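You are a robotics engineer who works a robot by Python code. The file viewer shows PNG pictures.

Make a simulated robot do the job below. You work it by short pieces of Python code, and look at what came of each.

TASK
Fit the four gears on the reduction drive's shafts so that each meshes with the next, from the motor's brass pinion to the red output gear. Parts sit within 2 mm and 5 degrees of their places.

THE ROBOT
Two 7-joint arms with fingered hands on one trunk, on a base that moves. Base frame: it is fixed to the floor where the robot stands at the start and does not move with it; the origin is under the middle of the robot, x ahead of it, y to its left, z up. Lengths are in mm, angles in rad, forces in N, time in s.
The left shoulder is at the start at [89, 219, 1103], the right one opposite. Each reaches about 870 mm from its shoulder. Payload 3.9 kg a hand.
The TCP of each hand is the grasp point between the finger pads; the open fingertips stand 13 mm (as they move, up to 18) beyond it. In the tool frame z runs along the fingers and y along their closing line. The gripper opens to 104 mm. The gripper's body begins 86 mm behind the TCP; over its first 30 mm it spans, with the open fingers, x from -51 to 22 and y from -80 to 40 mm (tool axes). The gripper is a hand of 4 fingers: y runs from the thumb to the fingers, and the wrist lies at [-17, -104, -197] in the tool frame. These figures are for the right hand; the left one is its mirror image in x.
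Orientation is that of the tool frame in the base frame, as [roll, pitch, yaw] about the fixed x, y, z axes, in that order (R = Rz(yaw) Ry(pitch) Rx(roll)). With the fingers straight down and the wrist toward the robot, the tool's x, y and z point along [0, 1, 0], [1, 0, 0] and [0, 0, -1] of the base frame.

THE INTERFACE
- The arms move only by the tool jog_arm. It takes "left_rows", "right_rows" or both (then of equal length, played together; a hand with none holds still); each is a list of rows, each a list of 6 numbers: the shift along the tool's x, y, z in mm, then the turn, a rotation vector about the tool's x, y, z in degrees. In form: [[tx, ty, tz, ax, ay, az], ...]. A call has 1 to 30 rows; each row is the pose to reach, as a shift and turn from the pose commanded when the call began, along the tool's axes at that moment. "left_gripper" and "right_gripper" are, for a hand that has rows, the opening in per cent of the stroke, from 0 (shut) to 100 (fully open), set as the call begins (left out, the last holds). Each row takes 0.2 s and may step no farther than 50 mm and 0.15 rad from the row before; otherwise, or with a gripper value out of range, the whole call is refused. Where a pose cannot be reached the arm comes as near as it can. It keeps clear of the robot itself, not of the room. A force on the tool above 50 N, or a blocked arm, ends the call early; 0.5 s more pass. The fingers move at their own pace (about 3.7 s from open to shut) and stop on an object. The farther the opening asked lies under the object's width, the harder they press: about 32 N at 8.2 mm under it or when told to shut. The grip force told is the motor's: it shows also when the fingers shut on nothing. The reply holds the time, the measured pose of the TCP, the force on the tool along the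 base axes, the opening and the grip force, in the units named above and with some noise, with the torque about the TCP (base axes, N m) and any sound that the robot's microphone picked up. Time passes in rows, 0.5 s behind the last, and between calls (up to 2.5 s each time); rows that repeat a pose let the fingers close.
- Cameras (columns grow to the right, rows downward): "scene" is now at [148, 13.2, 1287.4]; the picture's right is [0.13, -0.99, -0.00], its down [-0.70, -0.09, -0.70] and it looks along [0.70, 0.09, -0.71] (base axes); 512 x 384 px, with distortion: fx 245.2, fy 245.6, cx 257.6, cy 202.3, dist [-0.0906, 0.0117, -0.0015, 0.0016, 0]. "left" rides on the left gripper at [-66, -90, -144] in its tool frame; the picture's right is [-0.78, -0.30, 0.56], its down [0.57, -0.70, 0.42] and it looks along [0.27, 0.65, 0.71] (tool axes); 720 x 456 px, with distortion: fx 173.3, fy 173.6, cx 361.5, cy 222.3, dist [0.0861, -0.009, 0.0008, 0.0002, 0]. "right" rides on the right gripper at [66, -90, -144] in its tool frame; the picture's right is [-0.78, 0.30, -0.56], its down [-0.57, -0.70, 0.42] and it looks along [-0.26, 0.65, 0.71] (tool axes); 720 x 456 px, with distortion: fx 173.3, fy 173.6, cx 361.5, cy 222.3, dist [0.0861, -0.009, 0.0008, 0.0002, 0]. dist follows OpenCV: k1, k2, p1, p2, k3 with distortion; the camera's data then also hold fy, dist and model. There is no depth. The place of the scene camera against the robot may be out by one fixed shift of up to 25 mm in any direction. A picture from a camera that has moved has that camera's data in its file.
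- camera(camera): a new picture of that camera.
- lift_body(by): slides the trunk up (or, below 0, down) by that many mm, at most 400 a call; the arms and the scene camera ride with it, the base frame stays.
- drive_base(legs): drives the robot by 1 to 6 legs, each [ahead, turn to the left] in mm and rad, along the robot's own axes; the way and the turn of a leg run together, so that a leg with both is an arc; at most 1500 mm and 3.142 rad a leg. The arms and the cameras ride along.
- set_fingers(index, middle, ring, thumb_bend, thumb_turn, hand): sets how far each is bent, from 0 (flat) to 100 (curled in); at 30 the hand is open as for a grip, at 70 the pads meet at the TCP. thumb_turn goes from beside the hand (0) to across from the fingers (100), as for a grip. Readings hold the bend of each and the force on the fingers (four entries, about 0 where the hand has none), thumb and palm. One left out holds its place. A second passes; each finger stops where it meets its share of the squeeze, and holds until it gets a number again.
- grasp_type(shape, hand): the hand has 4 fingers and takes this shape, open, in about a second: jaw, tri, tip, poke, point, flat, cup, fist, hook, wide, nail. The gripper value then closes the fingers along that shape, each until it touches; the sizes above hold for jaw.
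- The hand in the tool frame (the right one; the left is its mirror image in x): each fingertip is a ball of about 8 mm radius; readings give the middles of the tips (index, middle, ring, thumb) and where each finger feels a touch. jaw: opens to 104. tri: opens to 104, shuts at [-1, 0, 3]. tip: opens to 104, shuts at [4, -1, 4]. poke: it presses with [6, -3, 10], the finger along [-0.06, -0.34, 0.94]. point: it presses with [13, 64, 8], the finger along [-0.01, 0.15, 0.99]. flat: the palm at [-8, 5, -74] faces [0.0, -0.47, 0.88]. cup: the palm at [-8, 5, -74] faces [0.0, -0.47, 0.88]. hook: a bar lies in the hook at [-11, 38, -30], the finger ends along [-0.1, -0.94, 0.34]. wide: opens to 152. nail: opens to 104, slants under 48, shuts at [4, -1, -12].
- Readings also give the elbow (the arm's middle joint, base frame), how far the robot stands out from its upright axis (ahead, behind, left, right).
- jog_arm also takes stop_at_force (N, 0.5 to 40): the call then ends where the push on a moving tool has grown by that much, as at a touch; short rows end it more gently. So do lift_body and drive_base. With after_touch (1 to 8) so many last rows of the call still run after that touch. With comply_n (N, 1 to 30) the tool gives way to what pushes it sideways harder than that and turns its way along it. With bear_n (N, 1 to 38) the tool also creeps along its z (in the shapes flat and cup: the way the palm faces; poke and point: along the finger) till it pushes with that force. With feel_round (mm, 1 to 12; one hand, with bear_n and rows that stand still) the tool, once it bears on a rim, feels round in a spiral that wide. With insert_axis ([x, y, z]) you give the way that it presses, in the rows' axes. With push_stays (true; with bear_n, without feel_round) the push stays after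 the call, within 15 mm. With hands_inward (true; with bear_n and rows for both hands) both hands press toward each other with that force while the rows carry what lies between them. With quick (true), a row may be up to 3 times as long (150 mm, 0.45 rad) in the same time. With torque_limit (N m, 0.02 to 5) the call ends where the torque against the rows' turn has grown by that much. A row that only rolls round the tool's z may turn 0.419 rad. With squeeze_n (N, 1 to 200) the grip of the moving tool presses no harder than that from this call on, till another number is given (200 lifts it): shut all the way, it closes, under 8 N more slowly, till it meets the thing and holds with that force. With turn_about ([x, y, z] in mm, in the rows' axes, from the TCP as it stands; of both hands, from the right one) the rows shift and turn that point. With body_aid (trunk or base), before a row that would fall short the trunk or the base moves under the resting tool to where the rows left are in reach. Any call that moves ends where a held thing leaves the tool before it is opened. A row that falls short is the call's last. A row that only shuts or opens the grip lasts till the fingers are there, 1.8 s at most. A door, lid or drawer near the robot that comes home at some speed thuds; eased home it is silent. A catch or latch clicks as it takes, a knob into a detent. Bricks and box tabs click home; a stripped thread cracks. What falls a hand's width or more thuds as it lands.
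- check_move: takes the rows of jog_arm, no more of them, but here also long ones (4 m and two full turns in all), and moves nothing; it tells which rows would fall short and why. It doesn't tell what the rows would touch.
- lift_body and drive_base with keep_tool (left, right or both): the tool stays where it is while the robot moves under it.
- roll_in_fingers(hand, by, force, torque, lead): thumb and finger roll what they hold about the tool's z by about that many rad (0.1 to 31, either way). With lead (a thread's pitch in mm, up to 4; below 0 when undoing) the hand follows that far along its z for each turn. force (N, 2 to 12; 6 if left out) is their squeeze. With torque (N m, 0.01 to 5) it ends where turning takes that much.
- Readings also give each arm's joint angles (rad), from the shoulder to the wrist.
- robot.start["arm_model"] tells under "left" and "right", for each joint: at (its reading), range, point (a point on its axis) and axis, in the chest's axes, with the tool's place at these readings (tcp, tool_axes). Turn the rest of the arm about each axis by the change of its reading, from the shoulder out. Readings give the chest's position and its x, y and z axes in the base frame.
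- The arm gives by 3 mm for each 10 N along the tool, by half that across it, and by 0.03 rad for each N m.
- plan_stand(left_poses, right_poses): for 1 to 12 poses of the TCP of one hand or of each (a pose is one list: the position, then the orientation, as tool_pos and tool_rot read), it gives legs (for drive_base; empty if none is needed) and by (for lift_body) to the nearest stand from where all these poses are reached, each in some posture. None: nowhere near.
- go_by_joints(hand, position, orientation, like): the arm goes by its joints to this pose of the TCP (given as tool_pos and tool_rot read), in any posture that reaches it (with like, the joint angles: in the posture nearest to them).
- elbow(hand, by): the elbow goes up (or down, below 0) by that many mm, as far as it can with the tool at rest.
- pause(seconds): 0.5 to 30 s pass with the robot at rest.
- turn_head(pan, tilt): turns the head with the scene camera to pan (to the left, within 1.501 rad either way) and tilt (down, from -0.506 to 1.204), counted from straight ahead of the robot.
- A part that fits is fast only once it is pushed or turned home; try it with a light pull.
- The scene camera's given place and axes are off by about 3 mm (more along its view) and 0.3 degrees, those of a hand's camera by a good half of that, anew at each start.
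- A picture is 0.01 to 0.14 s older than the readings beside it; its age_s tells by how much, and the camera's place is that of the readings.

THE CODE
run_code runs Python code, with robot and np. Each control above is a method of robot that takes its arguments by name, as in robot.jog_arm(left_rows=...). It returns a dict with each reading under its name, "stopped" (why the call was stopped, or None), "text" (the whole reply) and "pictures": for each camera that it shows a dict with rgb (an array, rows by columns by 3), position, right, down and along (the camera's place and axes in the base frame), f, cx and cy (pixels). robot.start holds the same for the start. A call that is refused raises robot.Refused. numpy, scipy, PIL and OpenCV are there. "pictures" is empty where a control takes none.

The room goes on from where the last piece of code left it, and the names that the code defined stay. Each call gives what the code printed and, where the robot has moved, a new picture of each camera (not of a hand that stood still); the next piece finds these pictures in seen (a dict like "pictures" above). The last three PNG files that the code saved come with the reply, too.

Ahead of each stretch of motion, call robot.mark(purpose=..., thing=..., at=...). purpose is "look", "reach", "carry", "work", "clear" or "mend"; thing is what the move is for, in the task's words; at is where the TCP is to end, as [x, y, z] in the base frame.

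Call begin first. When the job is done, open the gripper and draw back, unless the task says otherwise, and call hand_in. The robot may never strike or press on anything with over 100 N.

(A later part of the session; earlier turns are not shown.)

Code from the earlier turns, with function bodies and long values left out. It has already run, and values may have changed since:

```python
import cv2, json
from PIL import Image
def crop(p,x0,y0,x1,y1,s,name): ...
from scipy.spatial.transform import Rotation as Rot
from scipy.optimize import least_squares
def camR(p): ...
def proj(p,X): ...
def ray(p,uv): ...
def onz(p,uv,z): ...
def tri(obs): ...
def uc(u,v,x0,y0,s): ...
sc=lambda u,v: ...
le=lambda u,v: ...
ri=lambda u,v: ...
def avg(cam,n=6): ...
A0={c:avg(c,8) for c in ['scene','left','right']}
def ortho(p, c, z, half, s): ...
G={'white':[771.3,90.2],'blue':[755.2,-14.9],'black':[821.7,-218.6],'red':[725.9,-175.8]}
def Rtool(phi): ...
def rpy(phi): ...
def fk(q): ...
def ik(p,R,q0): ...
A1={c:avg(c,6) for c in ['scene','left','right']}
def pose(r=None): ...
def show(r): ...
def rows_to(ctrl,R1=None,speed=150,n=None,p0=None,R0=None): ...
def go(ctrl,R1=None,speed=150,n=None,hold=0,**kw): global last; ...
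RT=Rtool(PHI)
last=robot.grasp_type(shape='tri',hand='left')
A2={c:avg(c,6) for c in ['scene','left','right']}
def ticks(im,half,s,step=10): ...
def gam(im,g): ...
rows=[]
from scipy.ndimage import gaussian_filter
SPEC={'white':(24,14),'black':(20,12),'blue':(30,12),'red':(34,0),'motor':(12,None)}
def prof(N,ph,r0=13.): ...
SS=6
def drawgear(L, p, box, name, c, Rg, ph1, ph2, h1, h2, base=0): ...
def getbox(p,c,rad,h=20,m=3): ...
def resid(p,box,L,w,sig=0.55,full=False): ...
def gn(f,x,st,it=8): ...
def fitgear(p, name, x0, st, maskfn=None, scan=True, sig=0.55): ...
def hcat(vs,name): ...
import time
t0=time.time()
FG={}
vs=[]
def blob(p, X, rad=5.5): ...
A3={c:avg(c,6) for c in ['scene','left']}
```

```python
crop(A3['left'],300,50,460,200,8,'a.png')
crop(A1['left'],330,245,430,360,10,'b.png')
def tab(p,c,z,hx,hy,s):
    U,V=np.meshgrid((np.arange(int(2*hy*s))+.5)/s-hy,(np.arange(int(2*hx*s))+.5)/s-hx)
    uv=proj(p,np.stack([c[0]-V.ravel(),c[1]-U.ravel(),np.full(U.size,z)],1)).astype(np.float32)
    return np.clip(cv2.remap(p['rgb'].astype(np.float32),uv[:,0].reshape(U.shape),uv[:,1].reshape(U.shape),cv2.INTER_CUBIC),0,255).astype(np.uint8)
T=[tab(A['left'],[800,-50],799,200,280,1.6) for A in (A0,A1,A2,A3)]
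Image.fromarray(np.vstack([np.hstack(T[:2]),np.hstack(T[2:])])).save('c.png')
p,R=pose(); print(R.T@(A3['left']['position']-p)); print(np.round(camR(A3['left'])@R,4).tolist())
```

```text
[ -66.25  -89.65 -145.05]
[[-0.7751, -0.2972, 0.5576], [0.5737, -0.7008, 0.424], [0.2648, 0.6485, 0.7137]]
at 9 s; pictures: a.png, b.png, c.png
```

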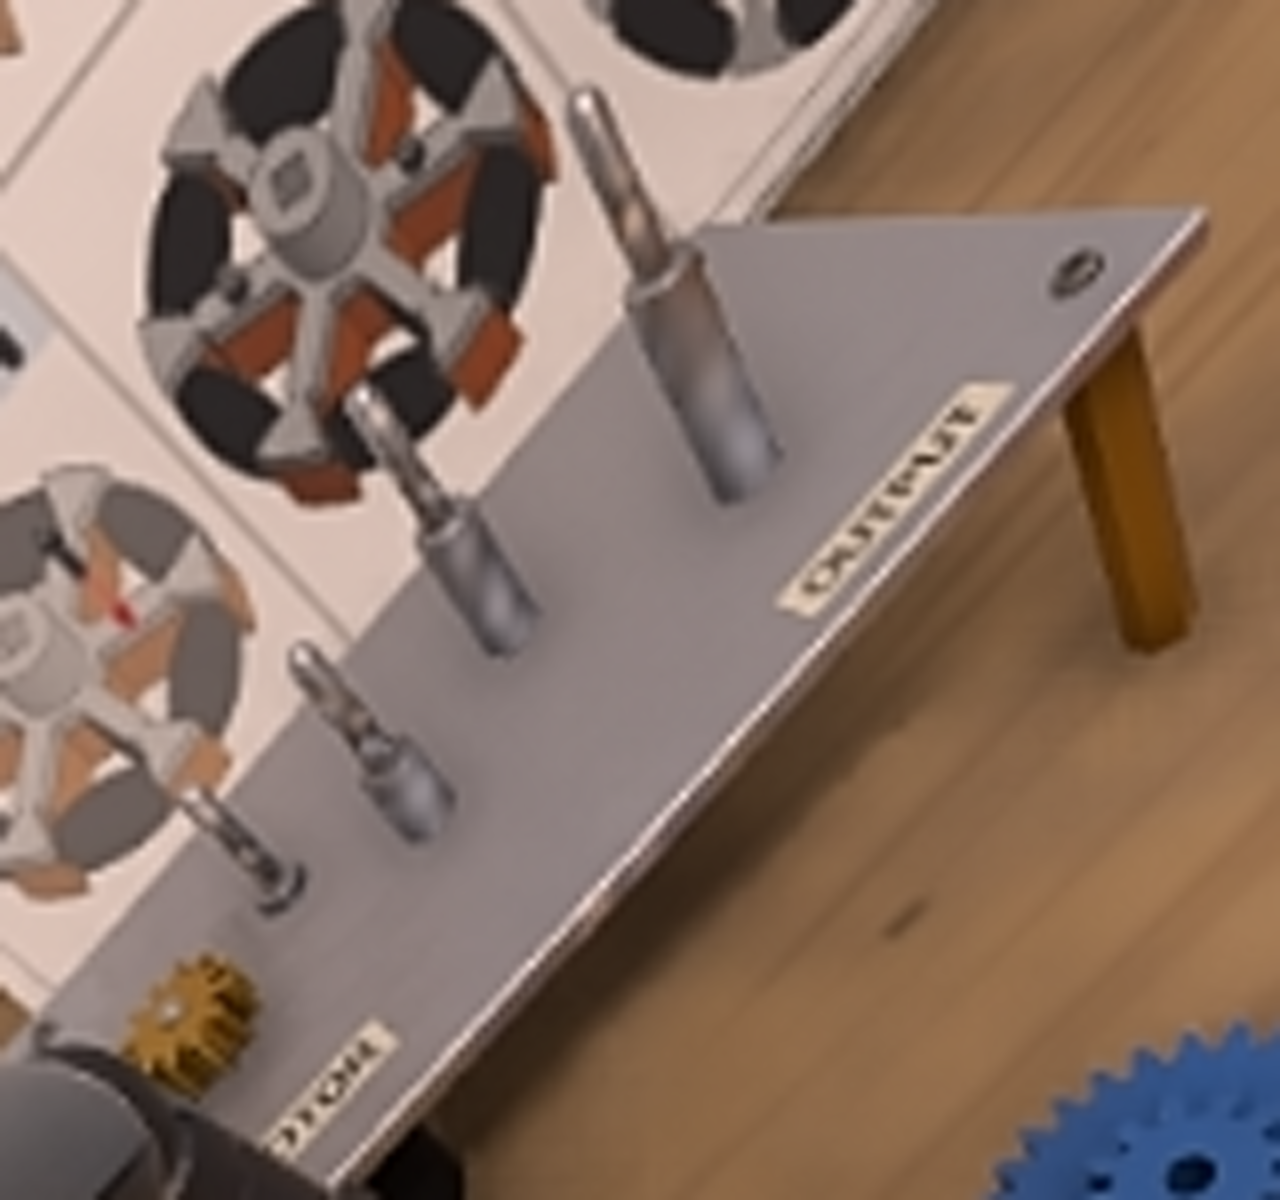

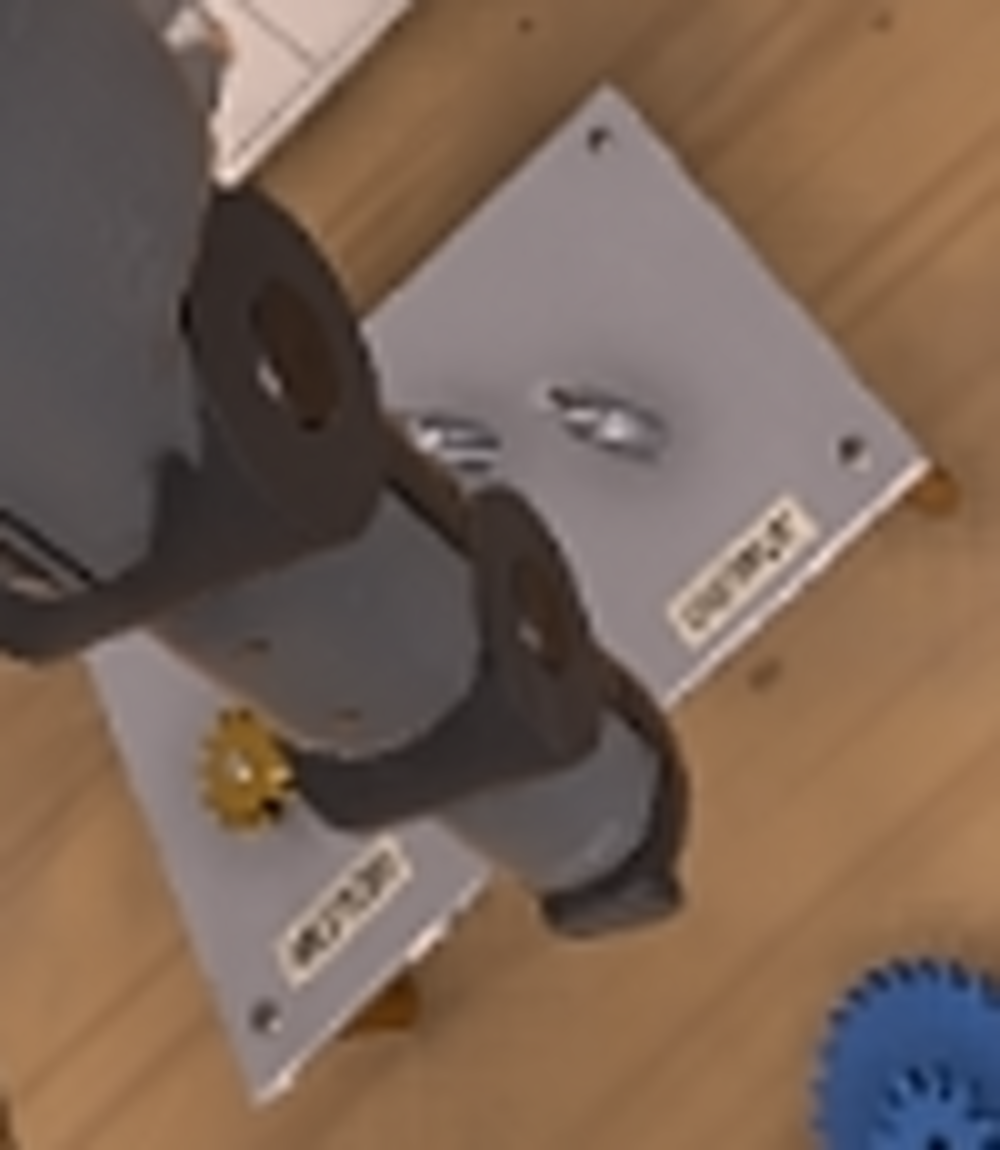

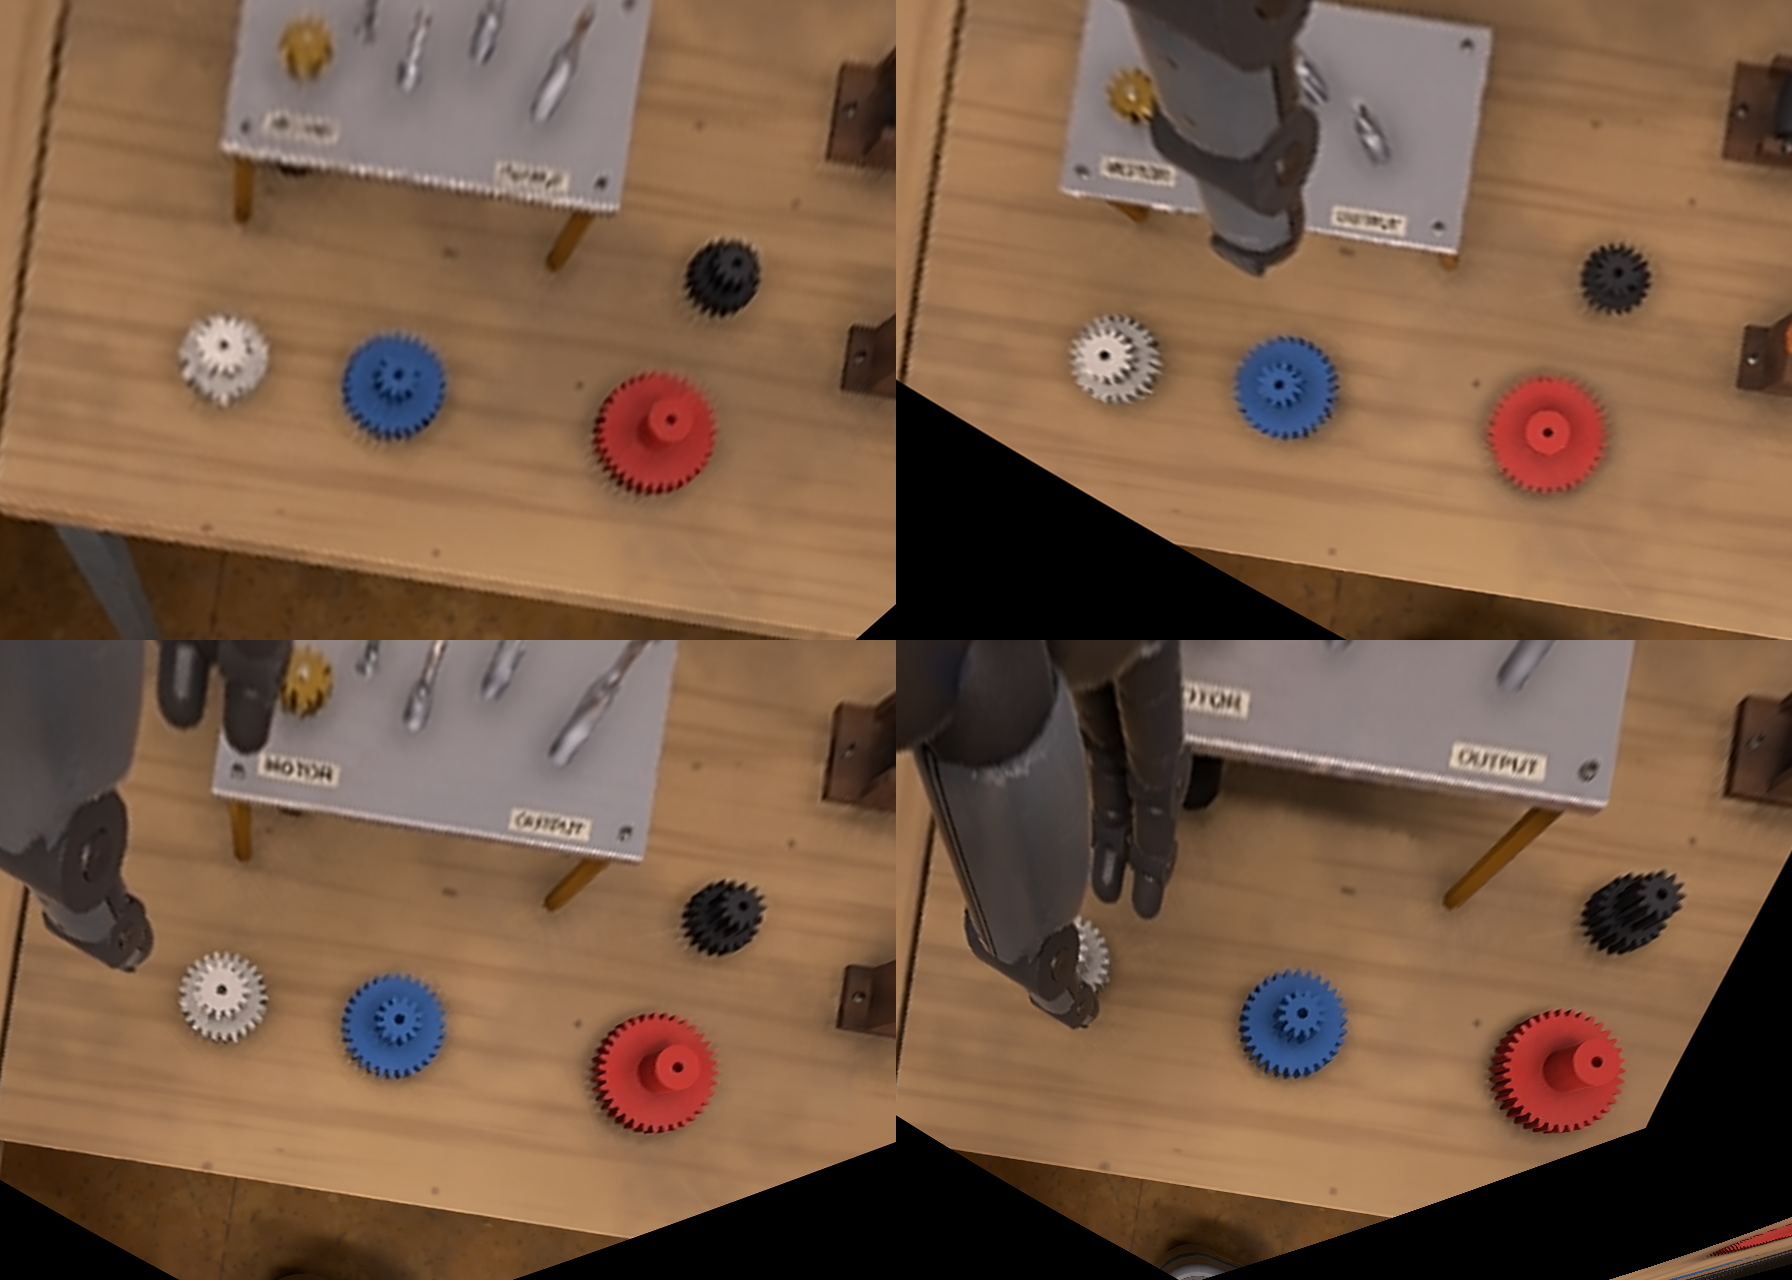

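```python
def t2w(u,v): return [800-(v/1.6-200),-50-(u/1.6-280),799.]
LM={'k1':t2w(450,252),'k2':t2w(579,384),'k3':t2w(436,552),'k4':t2w(207,527),'k5':t2w(698,125),'k6':t2w(794,203),
 'white':[774,90,817],'blue':[757,-15,817],'black':[824.5,-219,817],'red':[728,-176,821]}
LM={k:np.array(v,float) for k,v in LM.items()}
V=[A0['left'],A1['left'],A2['left'],A3['left']]
OB=[]
skip={(1,'k4'),(3,'white'),(3,'k5'),(3,'k6')}-{(3,'k6')}
for i,p in enumerate(V):
    for k,X in LM.items():
        if (i,k) in skip: continue
        OB.append((i,k,blob(p,X),0.15))
man={0:(385,125,11,{'cFR':(1083,336),'cBR':(815,82),'cFL':(205,828),'mot':(252,600)}),
1:(330,245,10,{'cFR':(930,462),'cBR':(607,82),'cFL':(258,1108),'mot':(241,768)}),
2:(320,110,7,{'cFR':(1011,275),'cBR':(648,164),'mot':(310,712)}),
3:(300,50,8,{'cFR':(1205,208),'mot':(170,1008)})}
for i,(x0,y0,s,d) in man.items():
    for k,uv in d.items(): OB.append((i,k,uc(*uv,x0,y0,s),0.3))
LM.update(cFR=np.array([822,-126,861.]),cBR=np.array([943,-144,861.]),cFL=np.array([856,90,861.]),mot=np.array([900,45,875.]))
def corr(p,m,e=np.zeros(6)):
    q=dict(p); R=camR(p); d=np.array(m)+e
    R2=Rot.from_rotvec(np.radians(d[:3])).as_matrix()@R
    q['position']=p['position']+R.T@d[3:]; q['right'],q['down'],q['along']=R2; return q
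def bundle(sr=0.03,stt=0.25):
    global MC,EV
    ks=sorted({o[1] for o in OB}); nv=len(V)
    def f(x):
        m=x[:6];E=x[6:6+6*nv].reshape(nv,6);X=dict(zip(ks,x[6+6*nv:].reshape(-1,3)))
        C=[corr(p,m,e) for p,e in zip(V,E)]; r=[]
        for i in range(nv):
            o=[a for a in OB if a[0]==i]
            if o: r.append(((proj(C[i],[X[a[1]] for a in o])-[a[2] for a in o])/np.array([a[3] for a in o])[:,None]).ravel())
        zt=np.mean([X[k][2] for k in ks if k[0]=='k'])
        r+=[m/[.17,.17,.17,1.7,1.7,2],(E/([sr]*3+[stt]*3)).ravel(),[(X[k][2]-zt)/0.1 for k in ks if k[0]=='k']]
        return np.concatenate(r)
    s=least_squares(f,np.r_[np.zeros(6+6*nv),np.ravel([LM[k] for k in ks])],loss='soft_l1',f_scale=2)
    x=s.x; MC=x[:6];EV=x[6:6+6*nv].reshape(nv,6); sd=np.sqrt(np.diag(np.linalg.inv(s.jac.T@s.jac)))
    LM.update(dict(zip(ks,x[6+6*nv:].reshape(-1,3))))
    print('mount',MC,sd[:6],'cost',s.cost,len(s.fun)-len(x));print(EV)
    for k,d in zip(ks,sd[6+6*nv:].reshape(-1,3)): print(k,LM[k],d,[round(float(np.linalg.norm(proj(corr(V[o[0]],MC,EV[o[0]]),LM[k])[0]-o[2])),2) for o in OB if o[1]==k])
bundle()
p,R=pose()
tips=np.array(last['left_fingertips'])@R.T+p
for q in (A3['left'],corr(A3['left'],MC)):
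    print((proj(q,tips[:2])-[310,190]+.5)*7-.5)
```

```text
mount [-0.09 -0.04  0.06  0.52 -0.39 -0.23] [0.06 0.1  0.07 1.4  1.4  1.72] cost 57.52910634396473 64
[[ 0.03  0.01  0.02  0.09  0.04  0.16]
 [ 0.01  0.01 -0.01 -0.08  0.06 -0.03]
 [-0.05 -0.01  0.01 -0.35 -0.34 -1.13]
 [ 0.01 -0.01 -0.02  0.35  0.19  0.44]]
black [ 824.23 -220.89  816.89] [1.26 1.45 1.96] [0.03, 0.02, 0.09, 0.04]
blue [756.73 -16.8  817.19] [1.33 1.37 1.98] [0.11, 0.02, 0.2, 0.15]
cBR [ 944.67 -146.91  860.08] [1.7  1.68 2.26] [0.18, 0.07, 0.09]
cFL [856.72  90.04 858.95] [1.72 1.71 2.54] [0.12, 0.09]
cFR [ 822.66 -127.43  860.21] [1.34 1.48 1.98] [0.08, 0.23, 0.23, 0.14]
k1 [842.56 -53.12 799.13] [1.32 1.44 1.95] [0.17, 0.02, 0.04, 0.09]
k2 [ 759.95 -133.95  799.11] [1.25 1.38 1.95] [0.08, 0.09, 0.04, 0.03]
k3 [655.2  -43.98 799.12] [1.26 1.29 1.95] [0.17, 0.01, 0.09, 0.06]
k4 [664.63 101.16 799.16] [1.37 1.31 1.95] [2.12, 0.54, 0.18]
k5 [ 923.09 -208.9   799.13] [1.35 1.53 1.95] [0.15, 0.03, 0.11]
k6 [ 872.98 -268.9   799.11] [1.3  1.5  1.95] [0.24, 0.05, 0.13, 0.08]
mot [902.8   43.56 873.67] [1.63 1.54 2.05] [0.11, 0.29, 0.42, 0.17]
red [ 727.69 -178.45  820.81] [1.22 1.34 1.94] [0.15, 0.06, 0.09, 0.03]
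white [774.44  88.36 816.8 ] [1.44 1.43 2.09] [0.12, 0.02, 0.08]
[[389.57 305.62]
 [293.76 373.63]]
[[385.51 309.81]
 [289.8  377.61]]
at 9 s; pictures: none, as the robot has not moved
```

```python
show(go([[772.8,88.7,835],[772.8,88.7,817]],RT,speed=30,left_gripper=38,stop_at_force=2))
A4={c:avg(c,4) for c in ['left']}
crop(gam(A4['left']['rgb'],0.8),320,210,410,310,10,'a.png')
```

```text
stopped None
time_s 10.8
left_tool_pos [772.8, 88.1, 818.3]
left_tool_rot [3.141, 0.0, 1.184]
left_wrist_force [-0.2, -0.3, 0.0]
left_moment [0.0, 0.0, -0.02]
left_grip_width 39.1
left_gripper_force 0.0
left_bend [55.0, 55.0, 95.0, 55.0, 100.0]
left_finger forces [0.0, 0.0, 0.1, 0.0, 0.0, 0.0]
left_fingertips [[-8.8, 27.6, 3.2], [11.7, 27.2, 3.7], [30.0, -7.5, -53.8], [0.3, -27.4, 1.8]]
left_joint angles [-0.222, 1.035, 0.037, 2.295, 0.721, -1.208, 0.56]
left_elbow [415.6, 357.0, 943.0]
chest position [192.8, -65.3, 1089.8]
>> left joints allow a turn about the tool's z of: [3.84, -1.222]
at 11 s; pictures: scene, left, a.png
```

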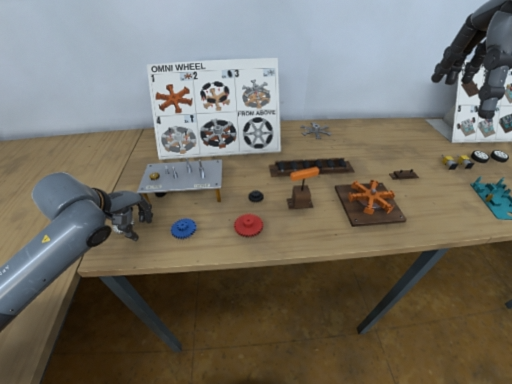

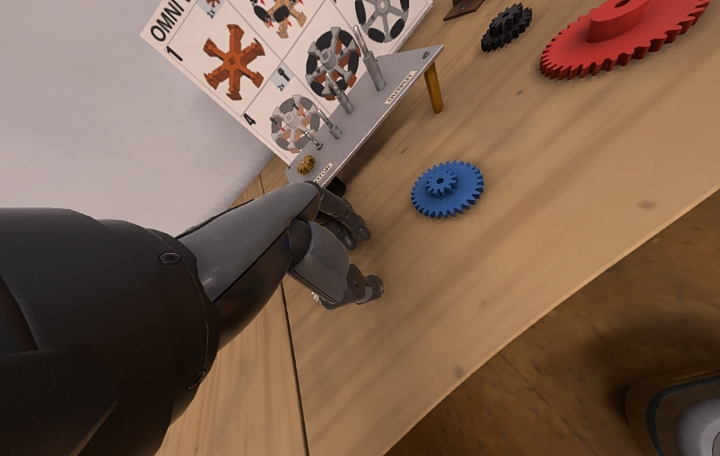

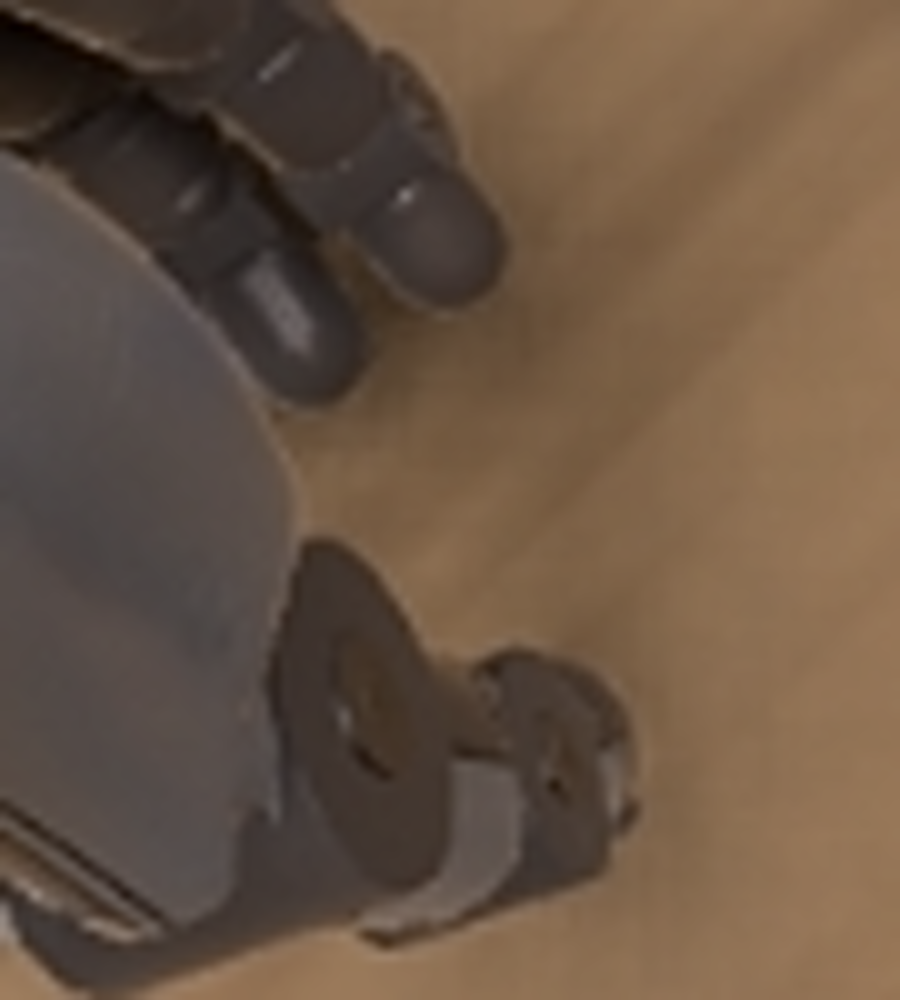

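```python
A4['scene']=avg('scene',4);A4['right']=avg('right',2)
ims=[cv2.resize(gam(A['scene']['rgb'][190:255,90:170],0.7),None,fx=7,fy=7,interpolation=cv2.INTER_CUBIC) for A in (A2,A3,A4)]
hcat(ims,'a.png')
ims=[cv2.resize(gam(p['rgb'][240:330,290:400],0.7),None,fx=5,fy=5,interpolation=cv2.INTER_CUBIC) for p in (A3['left'],A4['left'],avg('left',3))]
hcat(ims,'b.png')
print(proj(A3['left'],[774,88.5,807]),proj(A4['left'],[774,88.5,807]))
print(onz(A3['left'],[361,273],807),onz(A4['left'],[315,297],807))
print(last['text'])
```

```text
[[383.   266.33]] [[367.79 258.93]]
[793.31 113.89 807.  ] [801.64 163.73 807.  ]
time_s: 10.8
left_tool_pos: [772.8, 88.1, 818.3]
left_tool_rot: [3.141, 0.0, 1.184]
left_wrist_force: [-0.2, -0.3, 0.0]
left_moment: [0.0, 0.0, -0.02]
left_grip_width: 39.1
left_gripper_force: 0.0
left_shape: tri
left_bend: [55.0, 55.0, 95.0, 55.0, 100.0]
left_finger forces: [0.0, 0.0, 0.1, 0.0, 0.0, 0.0]
left_fingertips: [[-8.8, 27.6, 3.2], [11.7, 27.2, 3.7], [30.0, -7.5, -53.8], [0.3, -27.4, 1.8]]
left_joint angles: [-0.222, 1.035, 0.037, 2.295, 0.721, -1.208, 0.56]
left_elbow: [415.6, 357.0, 943.0]
right_tool_pos: [583.8, -455.0, 1169.5]
right_tool_rot: [3.141, -0.001, 1.193]
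right_wrist_force: [0.4, -0.5, 0.2]
right_moment: [-0.01, -0.01, -0.02]
right_grip_width: 103.9
right_gripper_force: 0.2
right_shape: jaw
right_bend: [30.0, 30.0, 30.0, 30.0, 98.0]
right_finger forces: [0.0, 0.1, 0.1, 0.0, 0.0, 0.0]
right_fingertips: [[12.1, 59.7, 3.1], [-11.1, 59.6, 3.6], [-35.4, 60.1, 0.3], [0.4, -60.4, 1.3]]
right_joint angles: [1.178, 1.295, -0.339, 2.133, 1.431, -1.859, 0.983]
right_elbow: [258.5, -583.0, 1133.9]
left joints allow a turn about the tool's z of: [3.84, -1.222]
trunk travel left (down, up): [-543.0, 397.0]
robot x, y, heading: [193.9, -65.6, -0.381]
stands out: [585.0, 243.0, 553.0, 533.0]
chest position: [192.8, -65.3, 1089.8]
chest axes: [[0.9289, -0.3703, -0.0001], [0.3703, 0.9289, 0.0], [0.0001, 0.0, 1.0]]
head pan, tilt: [0.134, 0.791]
at 11 s; pictures: a.png, b.png
```

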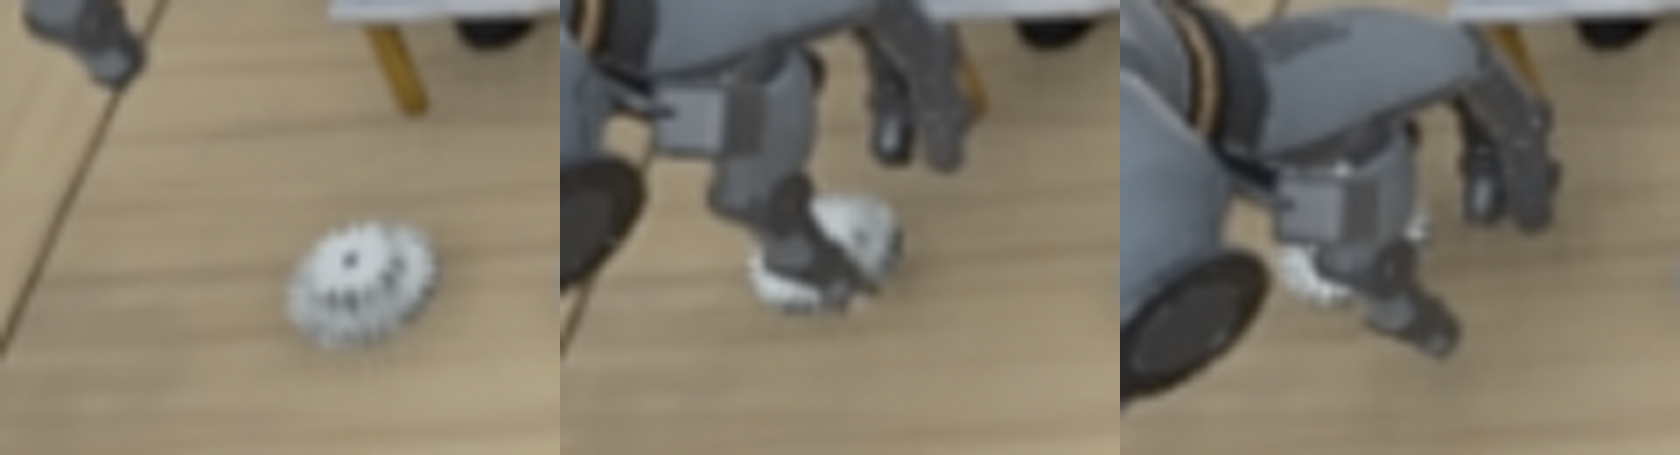

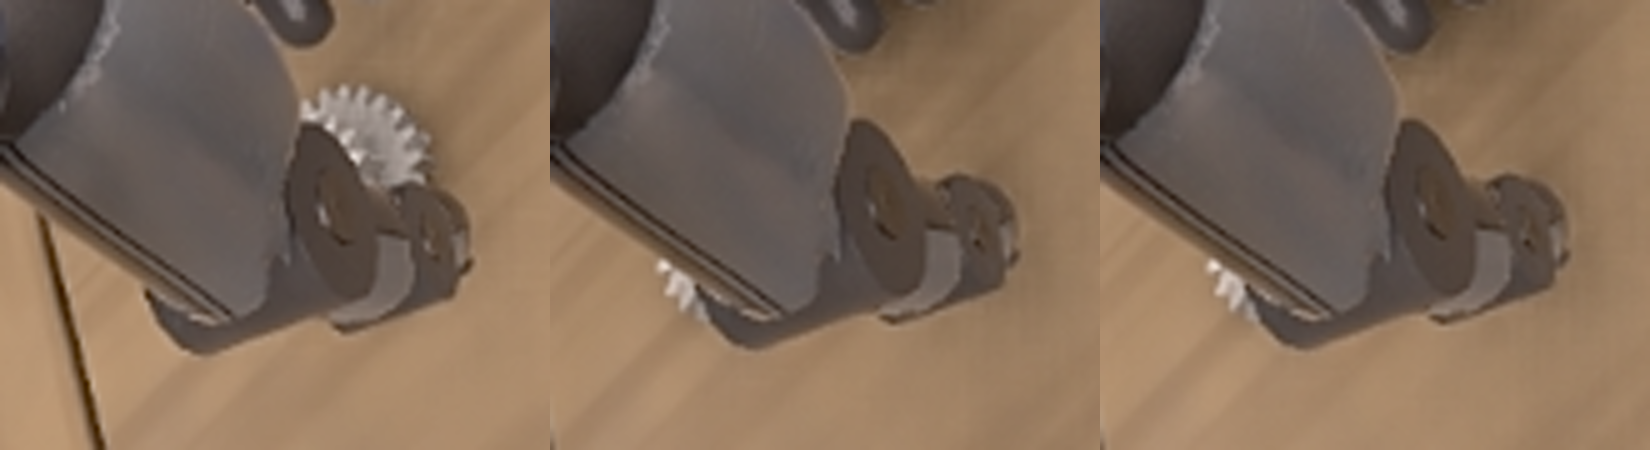

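```python
o=onz(A2['scene'],[141.2,230.5],808); n=onz(A4['scene'],[123.2,224.5],808)
est=np.array([774.4,88.4])+(n-o)[:2]; print(o,n,est)
robot.mark(purpose='mend',thing='white gear',at=[est[0],est[1],819])
show(go([[773,88,858],[est[0]-1,est[1],862],[est[0]-1,est[1],852]],RT,speed=100))
A5={c:avg(c,4) for c in ['scene','left']}
crop(gam(A5['left']['rgb'],0.8),330,215,430,315,10,'a.png')
```

```text
[769.36  87.2  808.  ] [801.13 136.25 808.  ] [806.17 137.45]
stopped None
time_s 12.4
left_tool_pos [804.2, 136.3, 851.9]
left_tool_rot [-3.14, 0.0, 1.184]
left_wrist_force [-0.5, -0.3, -0.4]
left_moment [-0.02, 0.01, 0.03]
left_grip_width 39.1
left_gripper_force 0.1
left_bend [55.0, 55.0, 95.0, 55.0, 100.0]
left_finger forces [0.0, 0.1, 0.0, 0.0, 0.1, 0.0]
left_fingertips [[-8.8, 27.6, 3.2], [11.7, 27.2, 3.7], [30.0, -7.5, -53.8], [0.3, -27.4, 1.8]]
left_joint angles [-0.208, 1.077, 0.208, 2.192, 0.916, -1.234, 0.407]
left_elbow [419.7, 364.5, 958.1]
chest position [192.7, -65.2, 1089.8]
>> left joints allow a turn about the tool's z of: [3.491, -2.269]
at 12 s; pictures: scene, left, a.png
```

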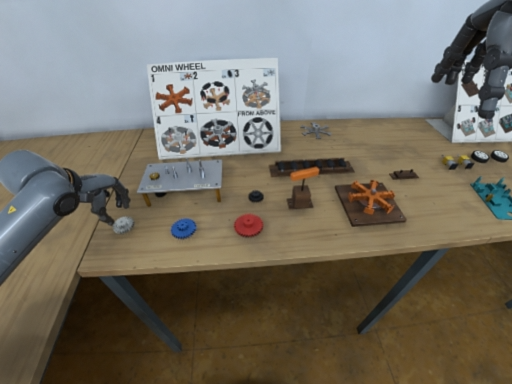

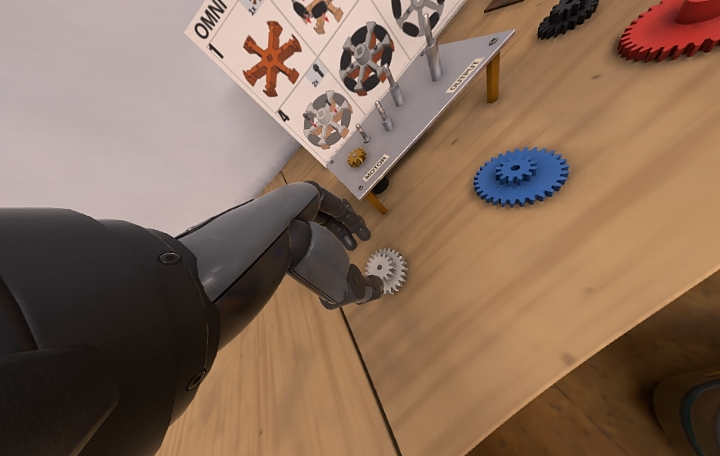

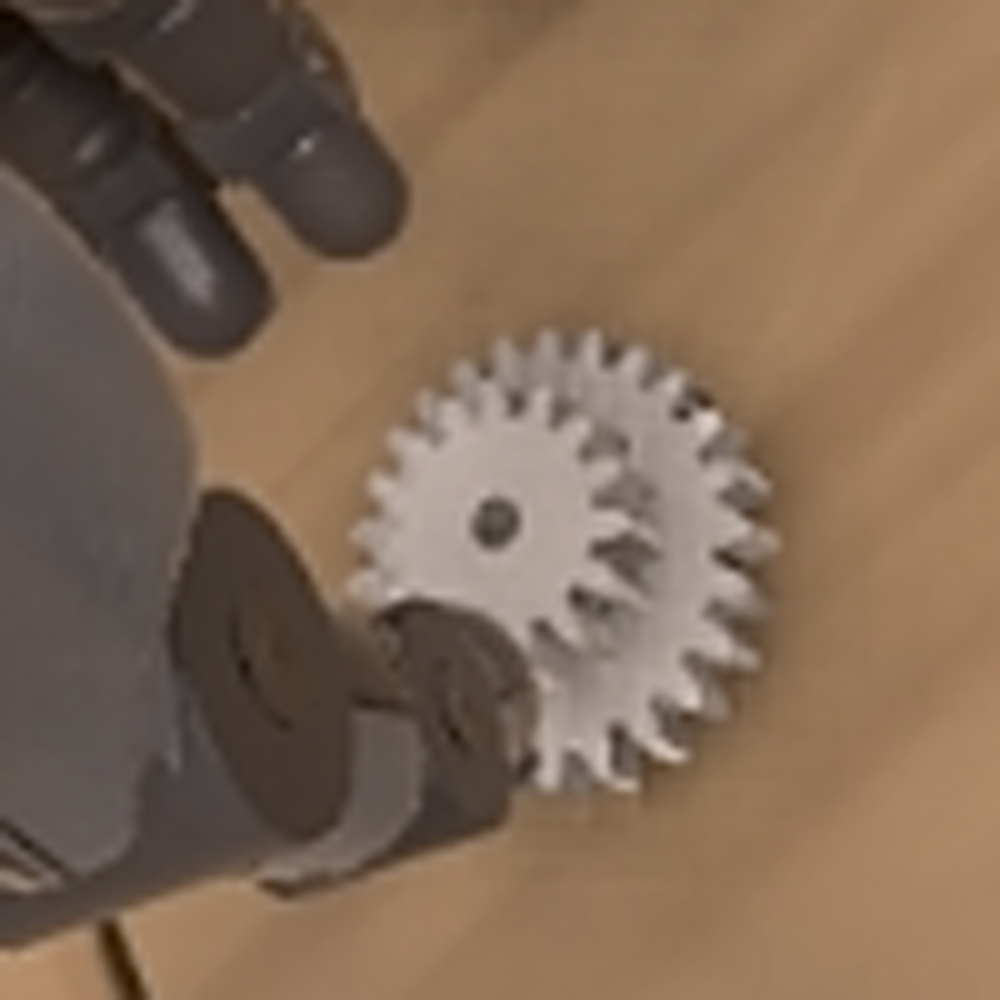

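```python
OB=[o for o in OB if not(o[1]=='k4' and o[0] in(0,2))]
V+=[A4['left'],A5['left']]
for i,ks in ((4,['k1','k2','k3','k4','blue']),(5,['k1','k2','k4','blue'])):
    for k in ks: OB.append((i,k,blob(V[i],LM[k]),0.15 if k!='k4' else 0.3))
bundle(0.03,0.4)
C5=corr(V[5],MC,EV[5])
wh=onz(C5,blob(C5,onz(C5,[379,267],817.1)),817.1);print('white',wh)
def dark(p,thr=85,box=(300,200,392,315)):
    m=np.zeros(p['rgb'].shape[:2],np.uint8); g=p['rgb'][...,0]
    m[box[1]:box[3],box[0]:box[2]]=(g<thr)[box[1]:box[3],box[0]:box[2]]
    m=cv2.morphologyEx(m,cv2.MORPH_CLOSE,np.ones((5,5),np.uint8)); m=cv2.morphologyEx(m,cv2.MORPH_OPEN,np.ones((7,7),np.uint8))
    return 1-cv2.dilate(m,np.ones((5,5),np.uint8))
x,e,v=fitgear(C5,'white',[wh[0],wh[1],799.1,0,0,8,18,0,0],[.3,.3,0,.01,.02,0,0,0,0],dark(C5,105));print(x[:3],np.degrees(x[3:5]),e);vs=[v]
XW=x
for i in (5,4):
    C=corr(V[i],MC,EV[i])
    x,e,v=fitgear(C,'motor',[902.8,43.6,862,0,0,10,18,0,0],[.3,.3,0,.02,0,.3,0,0,0]);print('motor',x[:3],np.degrees(x[3]),x[5],e);vs.append(v)
hcat(vs,'a.png')
crop(A5['left'],330,5,470,185,7,'b.png')
```

```text
mount [-0.1  -0.02  0.1   0.41 -0.36 -0.15] [0.06 0.09 0.08 1.43 1.42 1.74] cost 225.55235736138096 78
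[[ 0.02  0.01  0.    0.2   0.1   0.37]
 [ 0.01  0.01  0.   -0.27  0.06 -0.23]
 [-0.02  0.    0.02 -0.28 -0.36 -1.28]
 [ 0.04  0.02  0.03  0.38  0.51  0.08]
 [-0.01 -0.   -0.01  0.01 -0.26  0.84]
 [-0.06 -0.04 -0.05  0.   -0.04 -0.1 ]]
black [ 824.63 -220.86  816.84] [1.32 1.45 1.94] [0.03, 0.02, 0.09, 0.07]
blue [756.94 -16.71 816.77] [1.34 1.38 1.93] [0.08, 0.08, 0.18, 0.16, 0.08, 0.07]
cBR [ 945.05 -146.77  860.05] [1.73 1.67 2.24] [0.16, 0.07, 0.08]
cFL [856.74  90.11 859.15] [1.71 1.71 2.51] [0.13, 0.1]
cFR [ 822.98 -127.33  860.14] [1.38 1.48 1.97] [0.09, 0.24, 0.18, 0.15]
k1 [842.88 -52.95 799.01] [1.34 1.42 1.93] [0.13, 0.03, 0.07, 0.07, 0.07, 0.12]
k2 [ 760.28 -133.97  798.98] [1.3  1.39 1.93] [0.07, 0.06, 0.1, 0.09, 0.09, 0.17]
k3 [655.23 -43.95 799.  ] [1.3  1.33 1.93] [0.04, 0.09, 0.04, 0.29, 0.15]
k4 [663.55 100.68 799.06] [1.39 1.34 1.93] [1.87, 10.27, 17.26]
k5 [ 923.56 -208.86  799.01] [1.4  1.51 1.93] [0.15, 0.04, 0.1]
k6 [ 873.52 -268.94  798.99] [1.37 1.49 1.93] [0.25, 0.09, 0.11, 0.16]
mot [903.1   43.97 873.52] [1.63 1.53 2.03] [0.18, 0.33, 0.34, 0.14]
red [ 727.91 -178.41  820.82] [1.28 1.36 1.92] [0.1, 0.04, 0.05, 0.01]
white [774.49  88.45 816.79] [1.44 1.44 2.06] [0.1, 0.02, 0.07]
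white [804.71 138.95 817.1 ]
[803.98 138.03 799.1 ] [-3.12 10.73] 11.74397845600406
motor [905.55  44.3  862.  ] 21.766480246234 9.524128251012023 19.551022652066887
motor [906.39  44.08 862.  ] 22.482407610824538 9.114063989295476 25.579593220521602
at 12 s; pictures: a.png, b.png
```

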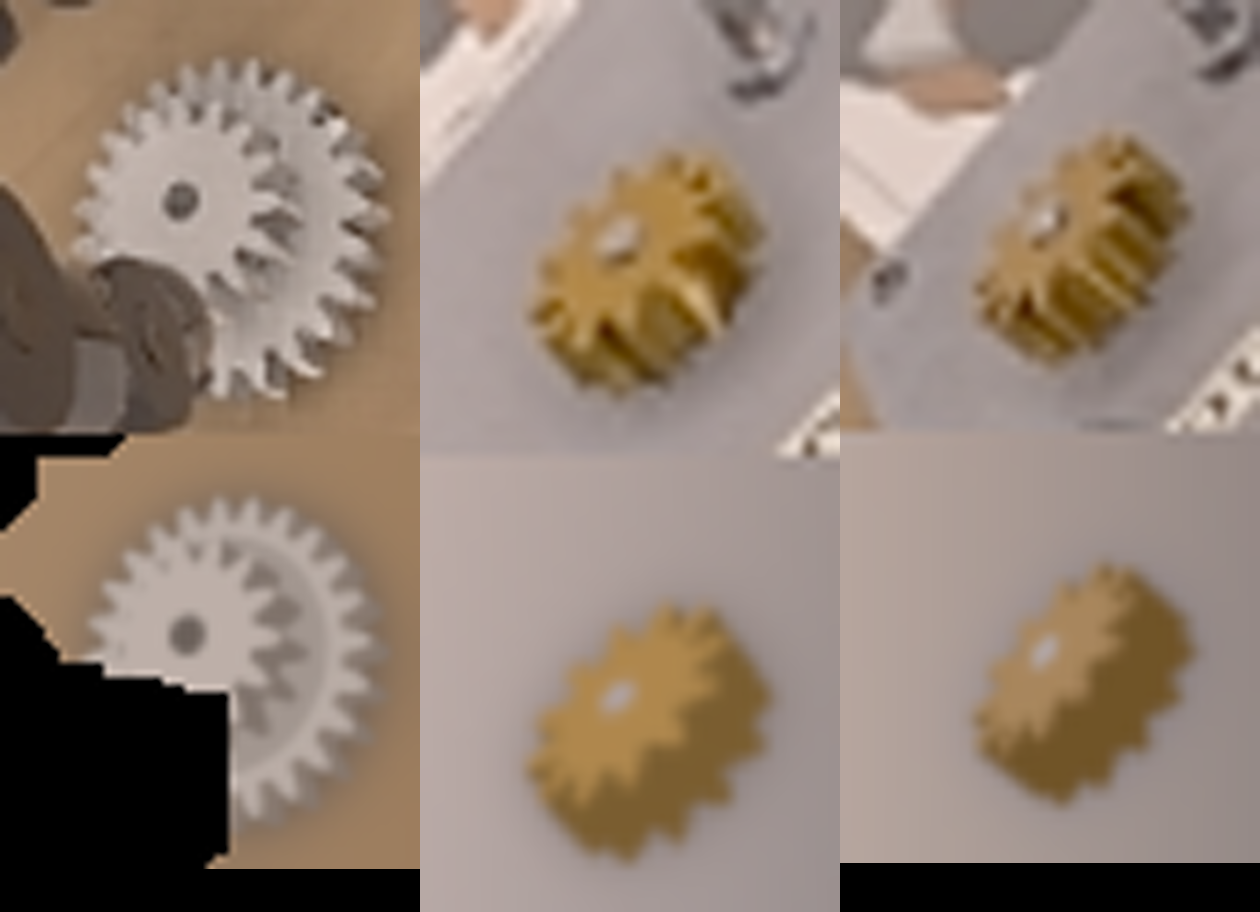

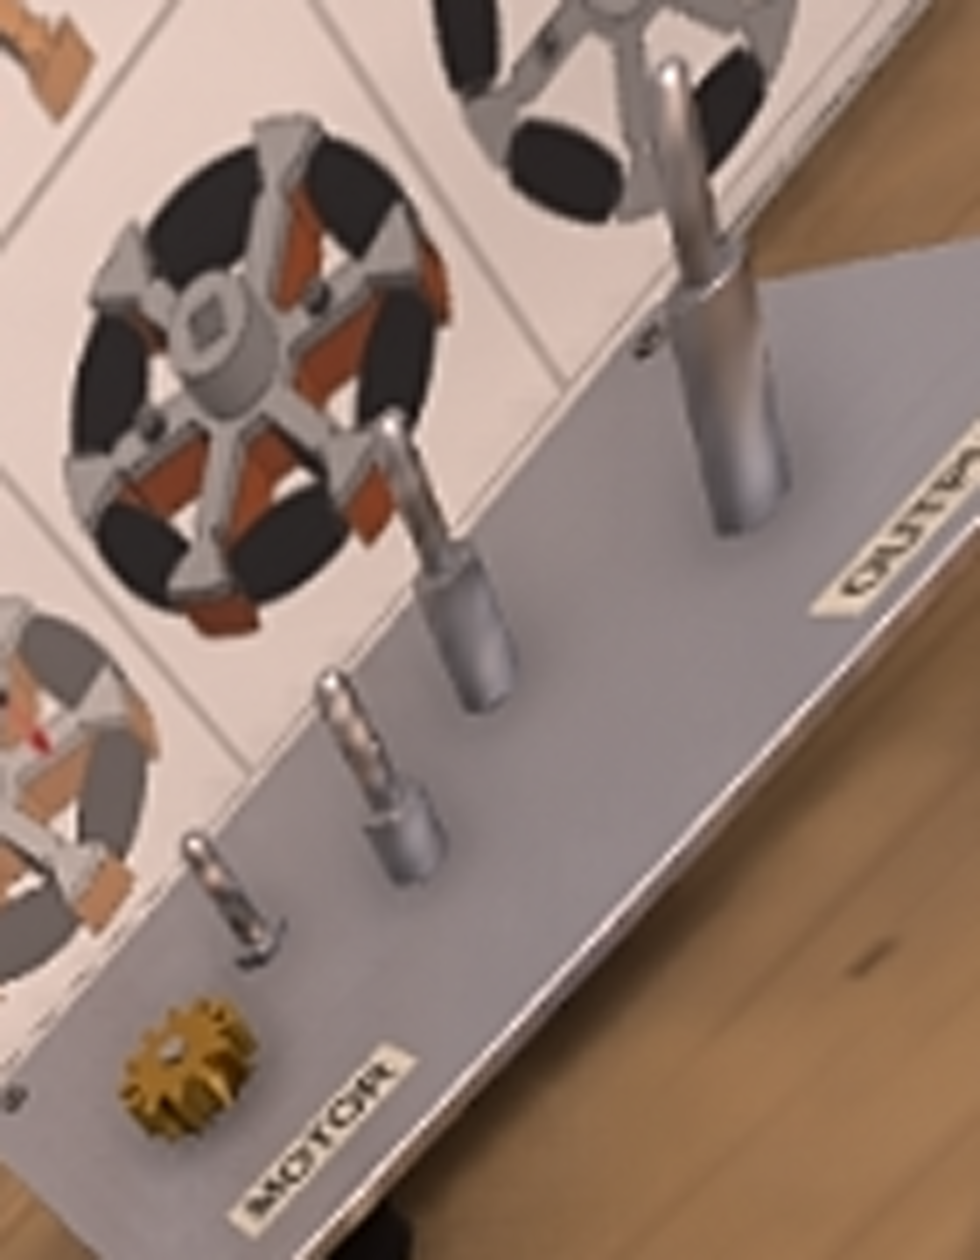

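```python
OB=[o for o in OB if o[1]!='k4']
robot.mark(purpose='reach',thing='white gear',at=[803.3,139.2,818])
show(go([[803.3,139.2,838],[803.3,139.2,815.5]],RT,speed=30,stop_at_force=2))
A6={c:avg(c,4) for c in ['left']}
crop(gam(A6['left']['rgb'],0.8),320,210,410,310,10,'a.png')
```

```text
stopped stopped in row 8 (left hand): the force on the tool changed by as much as was asked; the commanded pose now lies on the row's line, as far along as the tool got
time_s 14.7
left_tool_pos [805.0, 140.1, 818.4]
left_tool_rot [-3.14, 0.0, 1.191]
left_wrist_force [0.9, -0.8, 1.5]
left_moment [-0.02, 0.0, 0.01]
left_grip_width 39.1
left_gripper_force 0.0
left_bend [55.0, 55.0, 95.0, 55.0, 100.0]
left_finger forces [1.0, 0.0, 0.1, 0.1, 0.0, 0.0]
left_fingertips [[-9.4, 26.4, 3.2], [11.7, 27.2, 3.7], [30.0, -7.5, -53.8], [-0.3, -29.1, 3.4]]
left_joint angles [-0.234, 1.038, 0.154, 2.164, 0.846, -1.169, 0.4]
left_elbow [412.0, 359.7, 946.5]
chest position [192.6, -65.3, 1089.7]
>> left_touch: [[-8.8, 26.2, 11.2], -, -, -]
>> left joints allow a turn about the tool's z of: [3.491, -1.396]
>> stopped in row 8 (left hand): the force on the tool changed by as much as was asked; the commanded pose now lies on the row's line, as far along as the tool got
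at 15 s; pictures: scene, left, a.png
```

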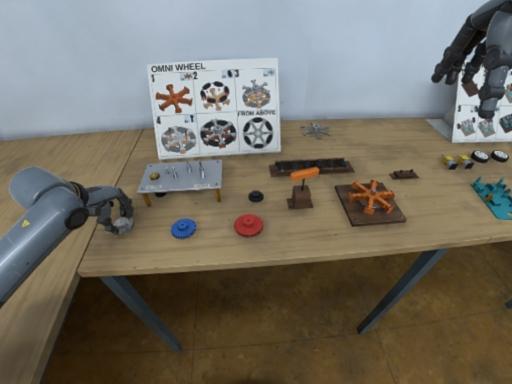

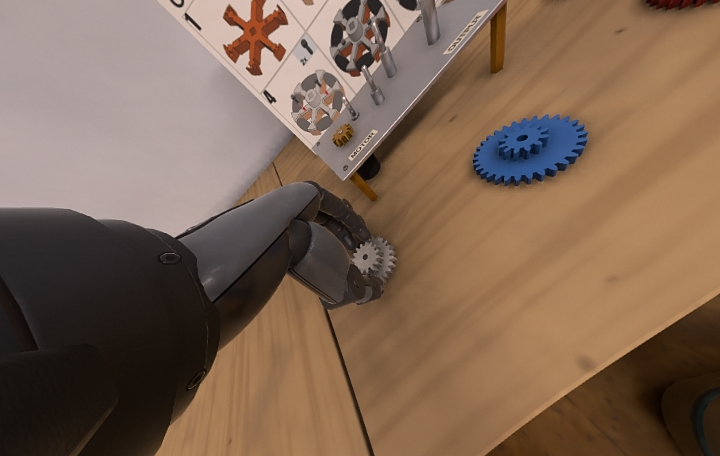

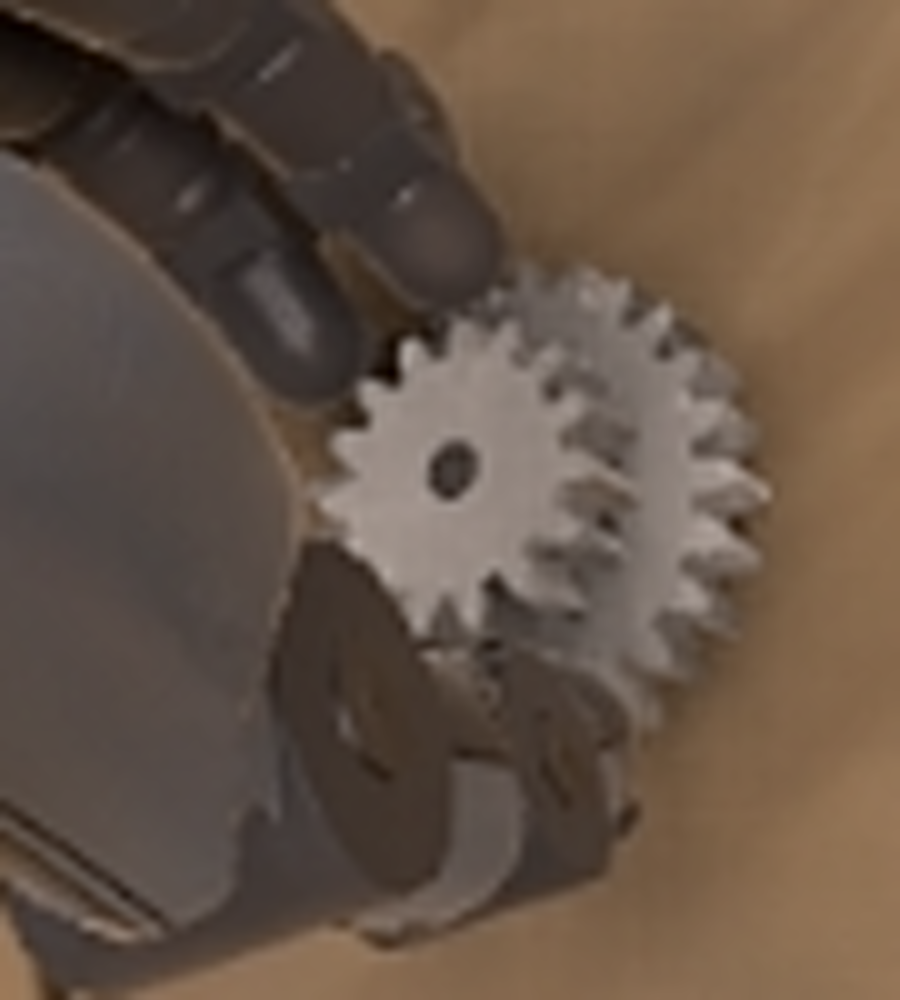

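```python
# hand camera in the tool frame
RC=np.array([[-0.7758,-0.2972,0.5568],[0.5730,-0.7012,0.4243],[0.2646,0.6482,0.7140]])
def toolcam(p):
    q=dict(p); q['position']=np.array([-65.9,-90.3,-144.3]); q['right'],q['down'],q['along']=RC; return corr(q,MC)
C6=corr(A6['left'],MC); uv=blob(C6,wh); print(uv,onz(C6,uv,817.0),onz(toolcam(A6['left']),uv,1.4))
last=robot.jog_arm(left_rows=[[-1.0,-0.6,-0.2,0,0,0]]*7,left_gripper=0,squeeze_n=12); show(last)
A7={c:avg(c,4) for c in ['left']}
crop(gam(A7['left']['rgb'],0.8),320,210,410,310,10,'a.png')
C7=corr(A7['left'],MC); uv=blob(C7,wh); print(uv,onz(C7,uv,817.0),onz(toolcam(A7['left']),uv,1.4))
```

```text
[364.75 256.5 ] [803.85 138.25 817.  ] [-1.35  1.06  1.4 ]
stopped None
time_s 16.6
left_tool_pos [801.9, 139.4, 820.0]
left_tool_rot [-3.14, 0.0, 1.191]
left_wrist_force [-1.3, -0.1, 3.6]
left_moment [-0.05, -0.02, -0.01]
left_grip_width 25.1
left_gripper_force 11.8
left_bend [60.0, 62.0, 100.0, 60.0, 100.0]
left_finger forces [8.9, 3.0, 0.0, 0.0, 12.1, 0.0]
left_fingertips [[-9.3, 19.7, 4.1], [10.9, 18.4, 3.2], [29.9, -5.8, -62.8], [1.6, -22.0, 3.1]]
left_joint angles [-0.237, 1.038, 0.157, 2.171, 0.846, -1.173, 0.403]
left_elbow [410.0, 361.8, 945.4]
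chest position [192.3, -65.4, 1089.8]
>> left_mean force: [-0.17, 0.37, 2.68]
>> left_touch: [[-7.5, 15.4, 5.9], [9.6, 12.3, 3.0], -, [0.3, -18.3, 5.3]]
>> right_mean force: [-0.08, -0.09, 0.12]
>> left joints allow a turn about the tool's z of: [3.491, -2.269]
[364.96 258.19] [802.39 139.52 817.  ] [-0.9  -0.75  1.4 ]
at 17 s; pictures: scene, left, a.png
```

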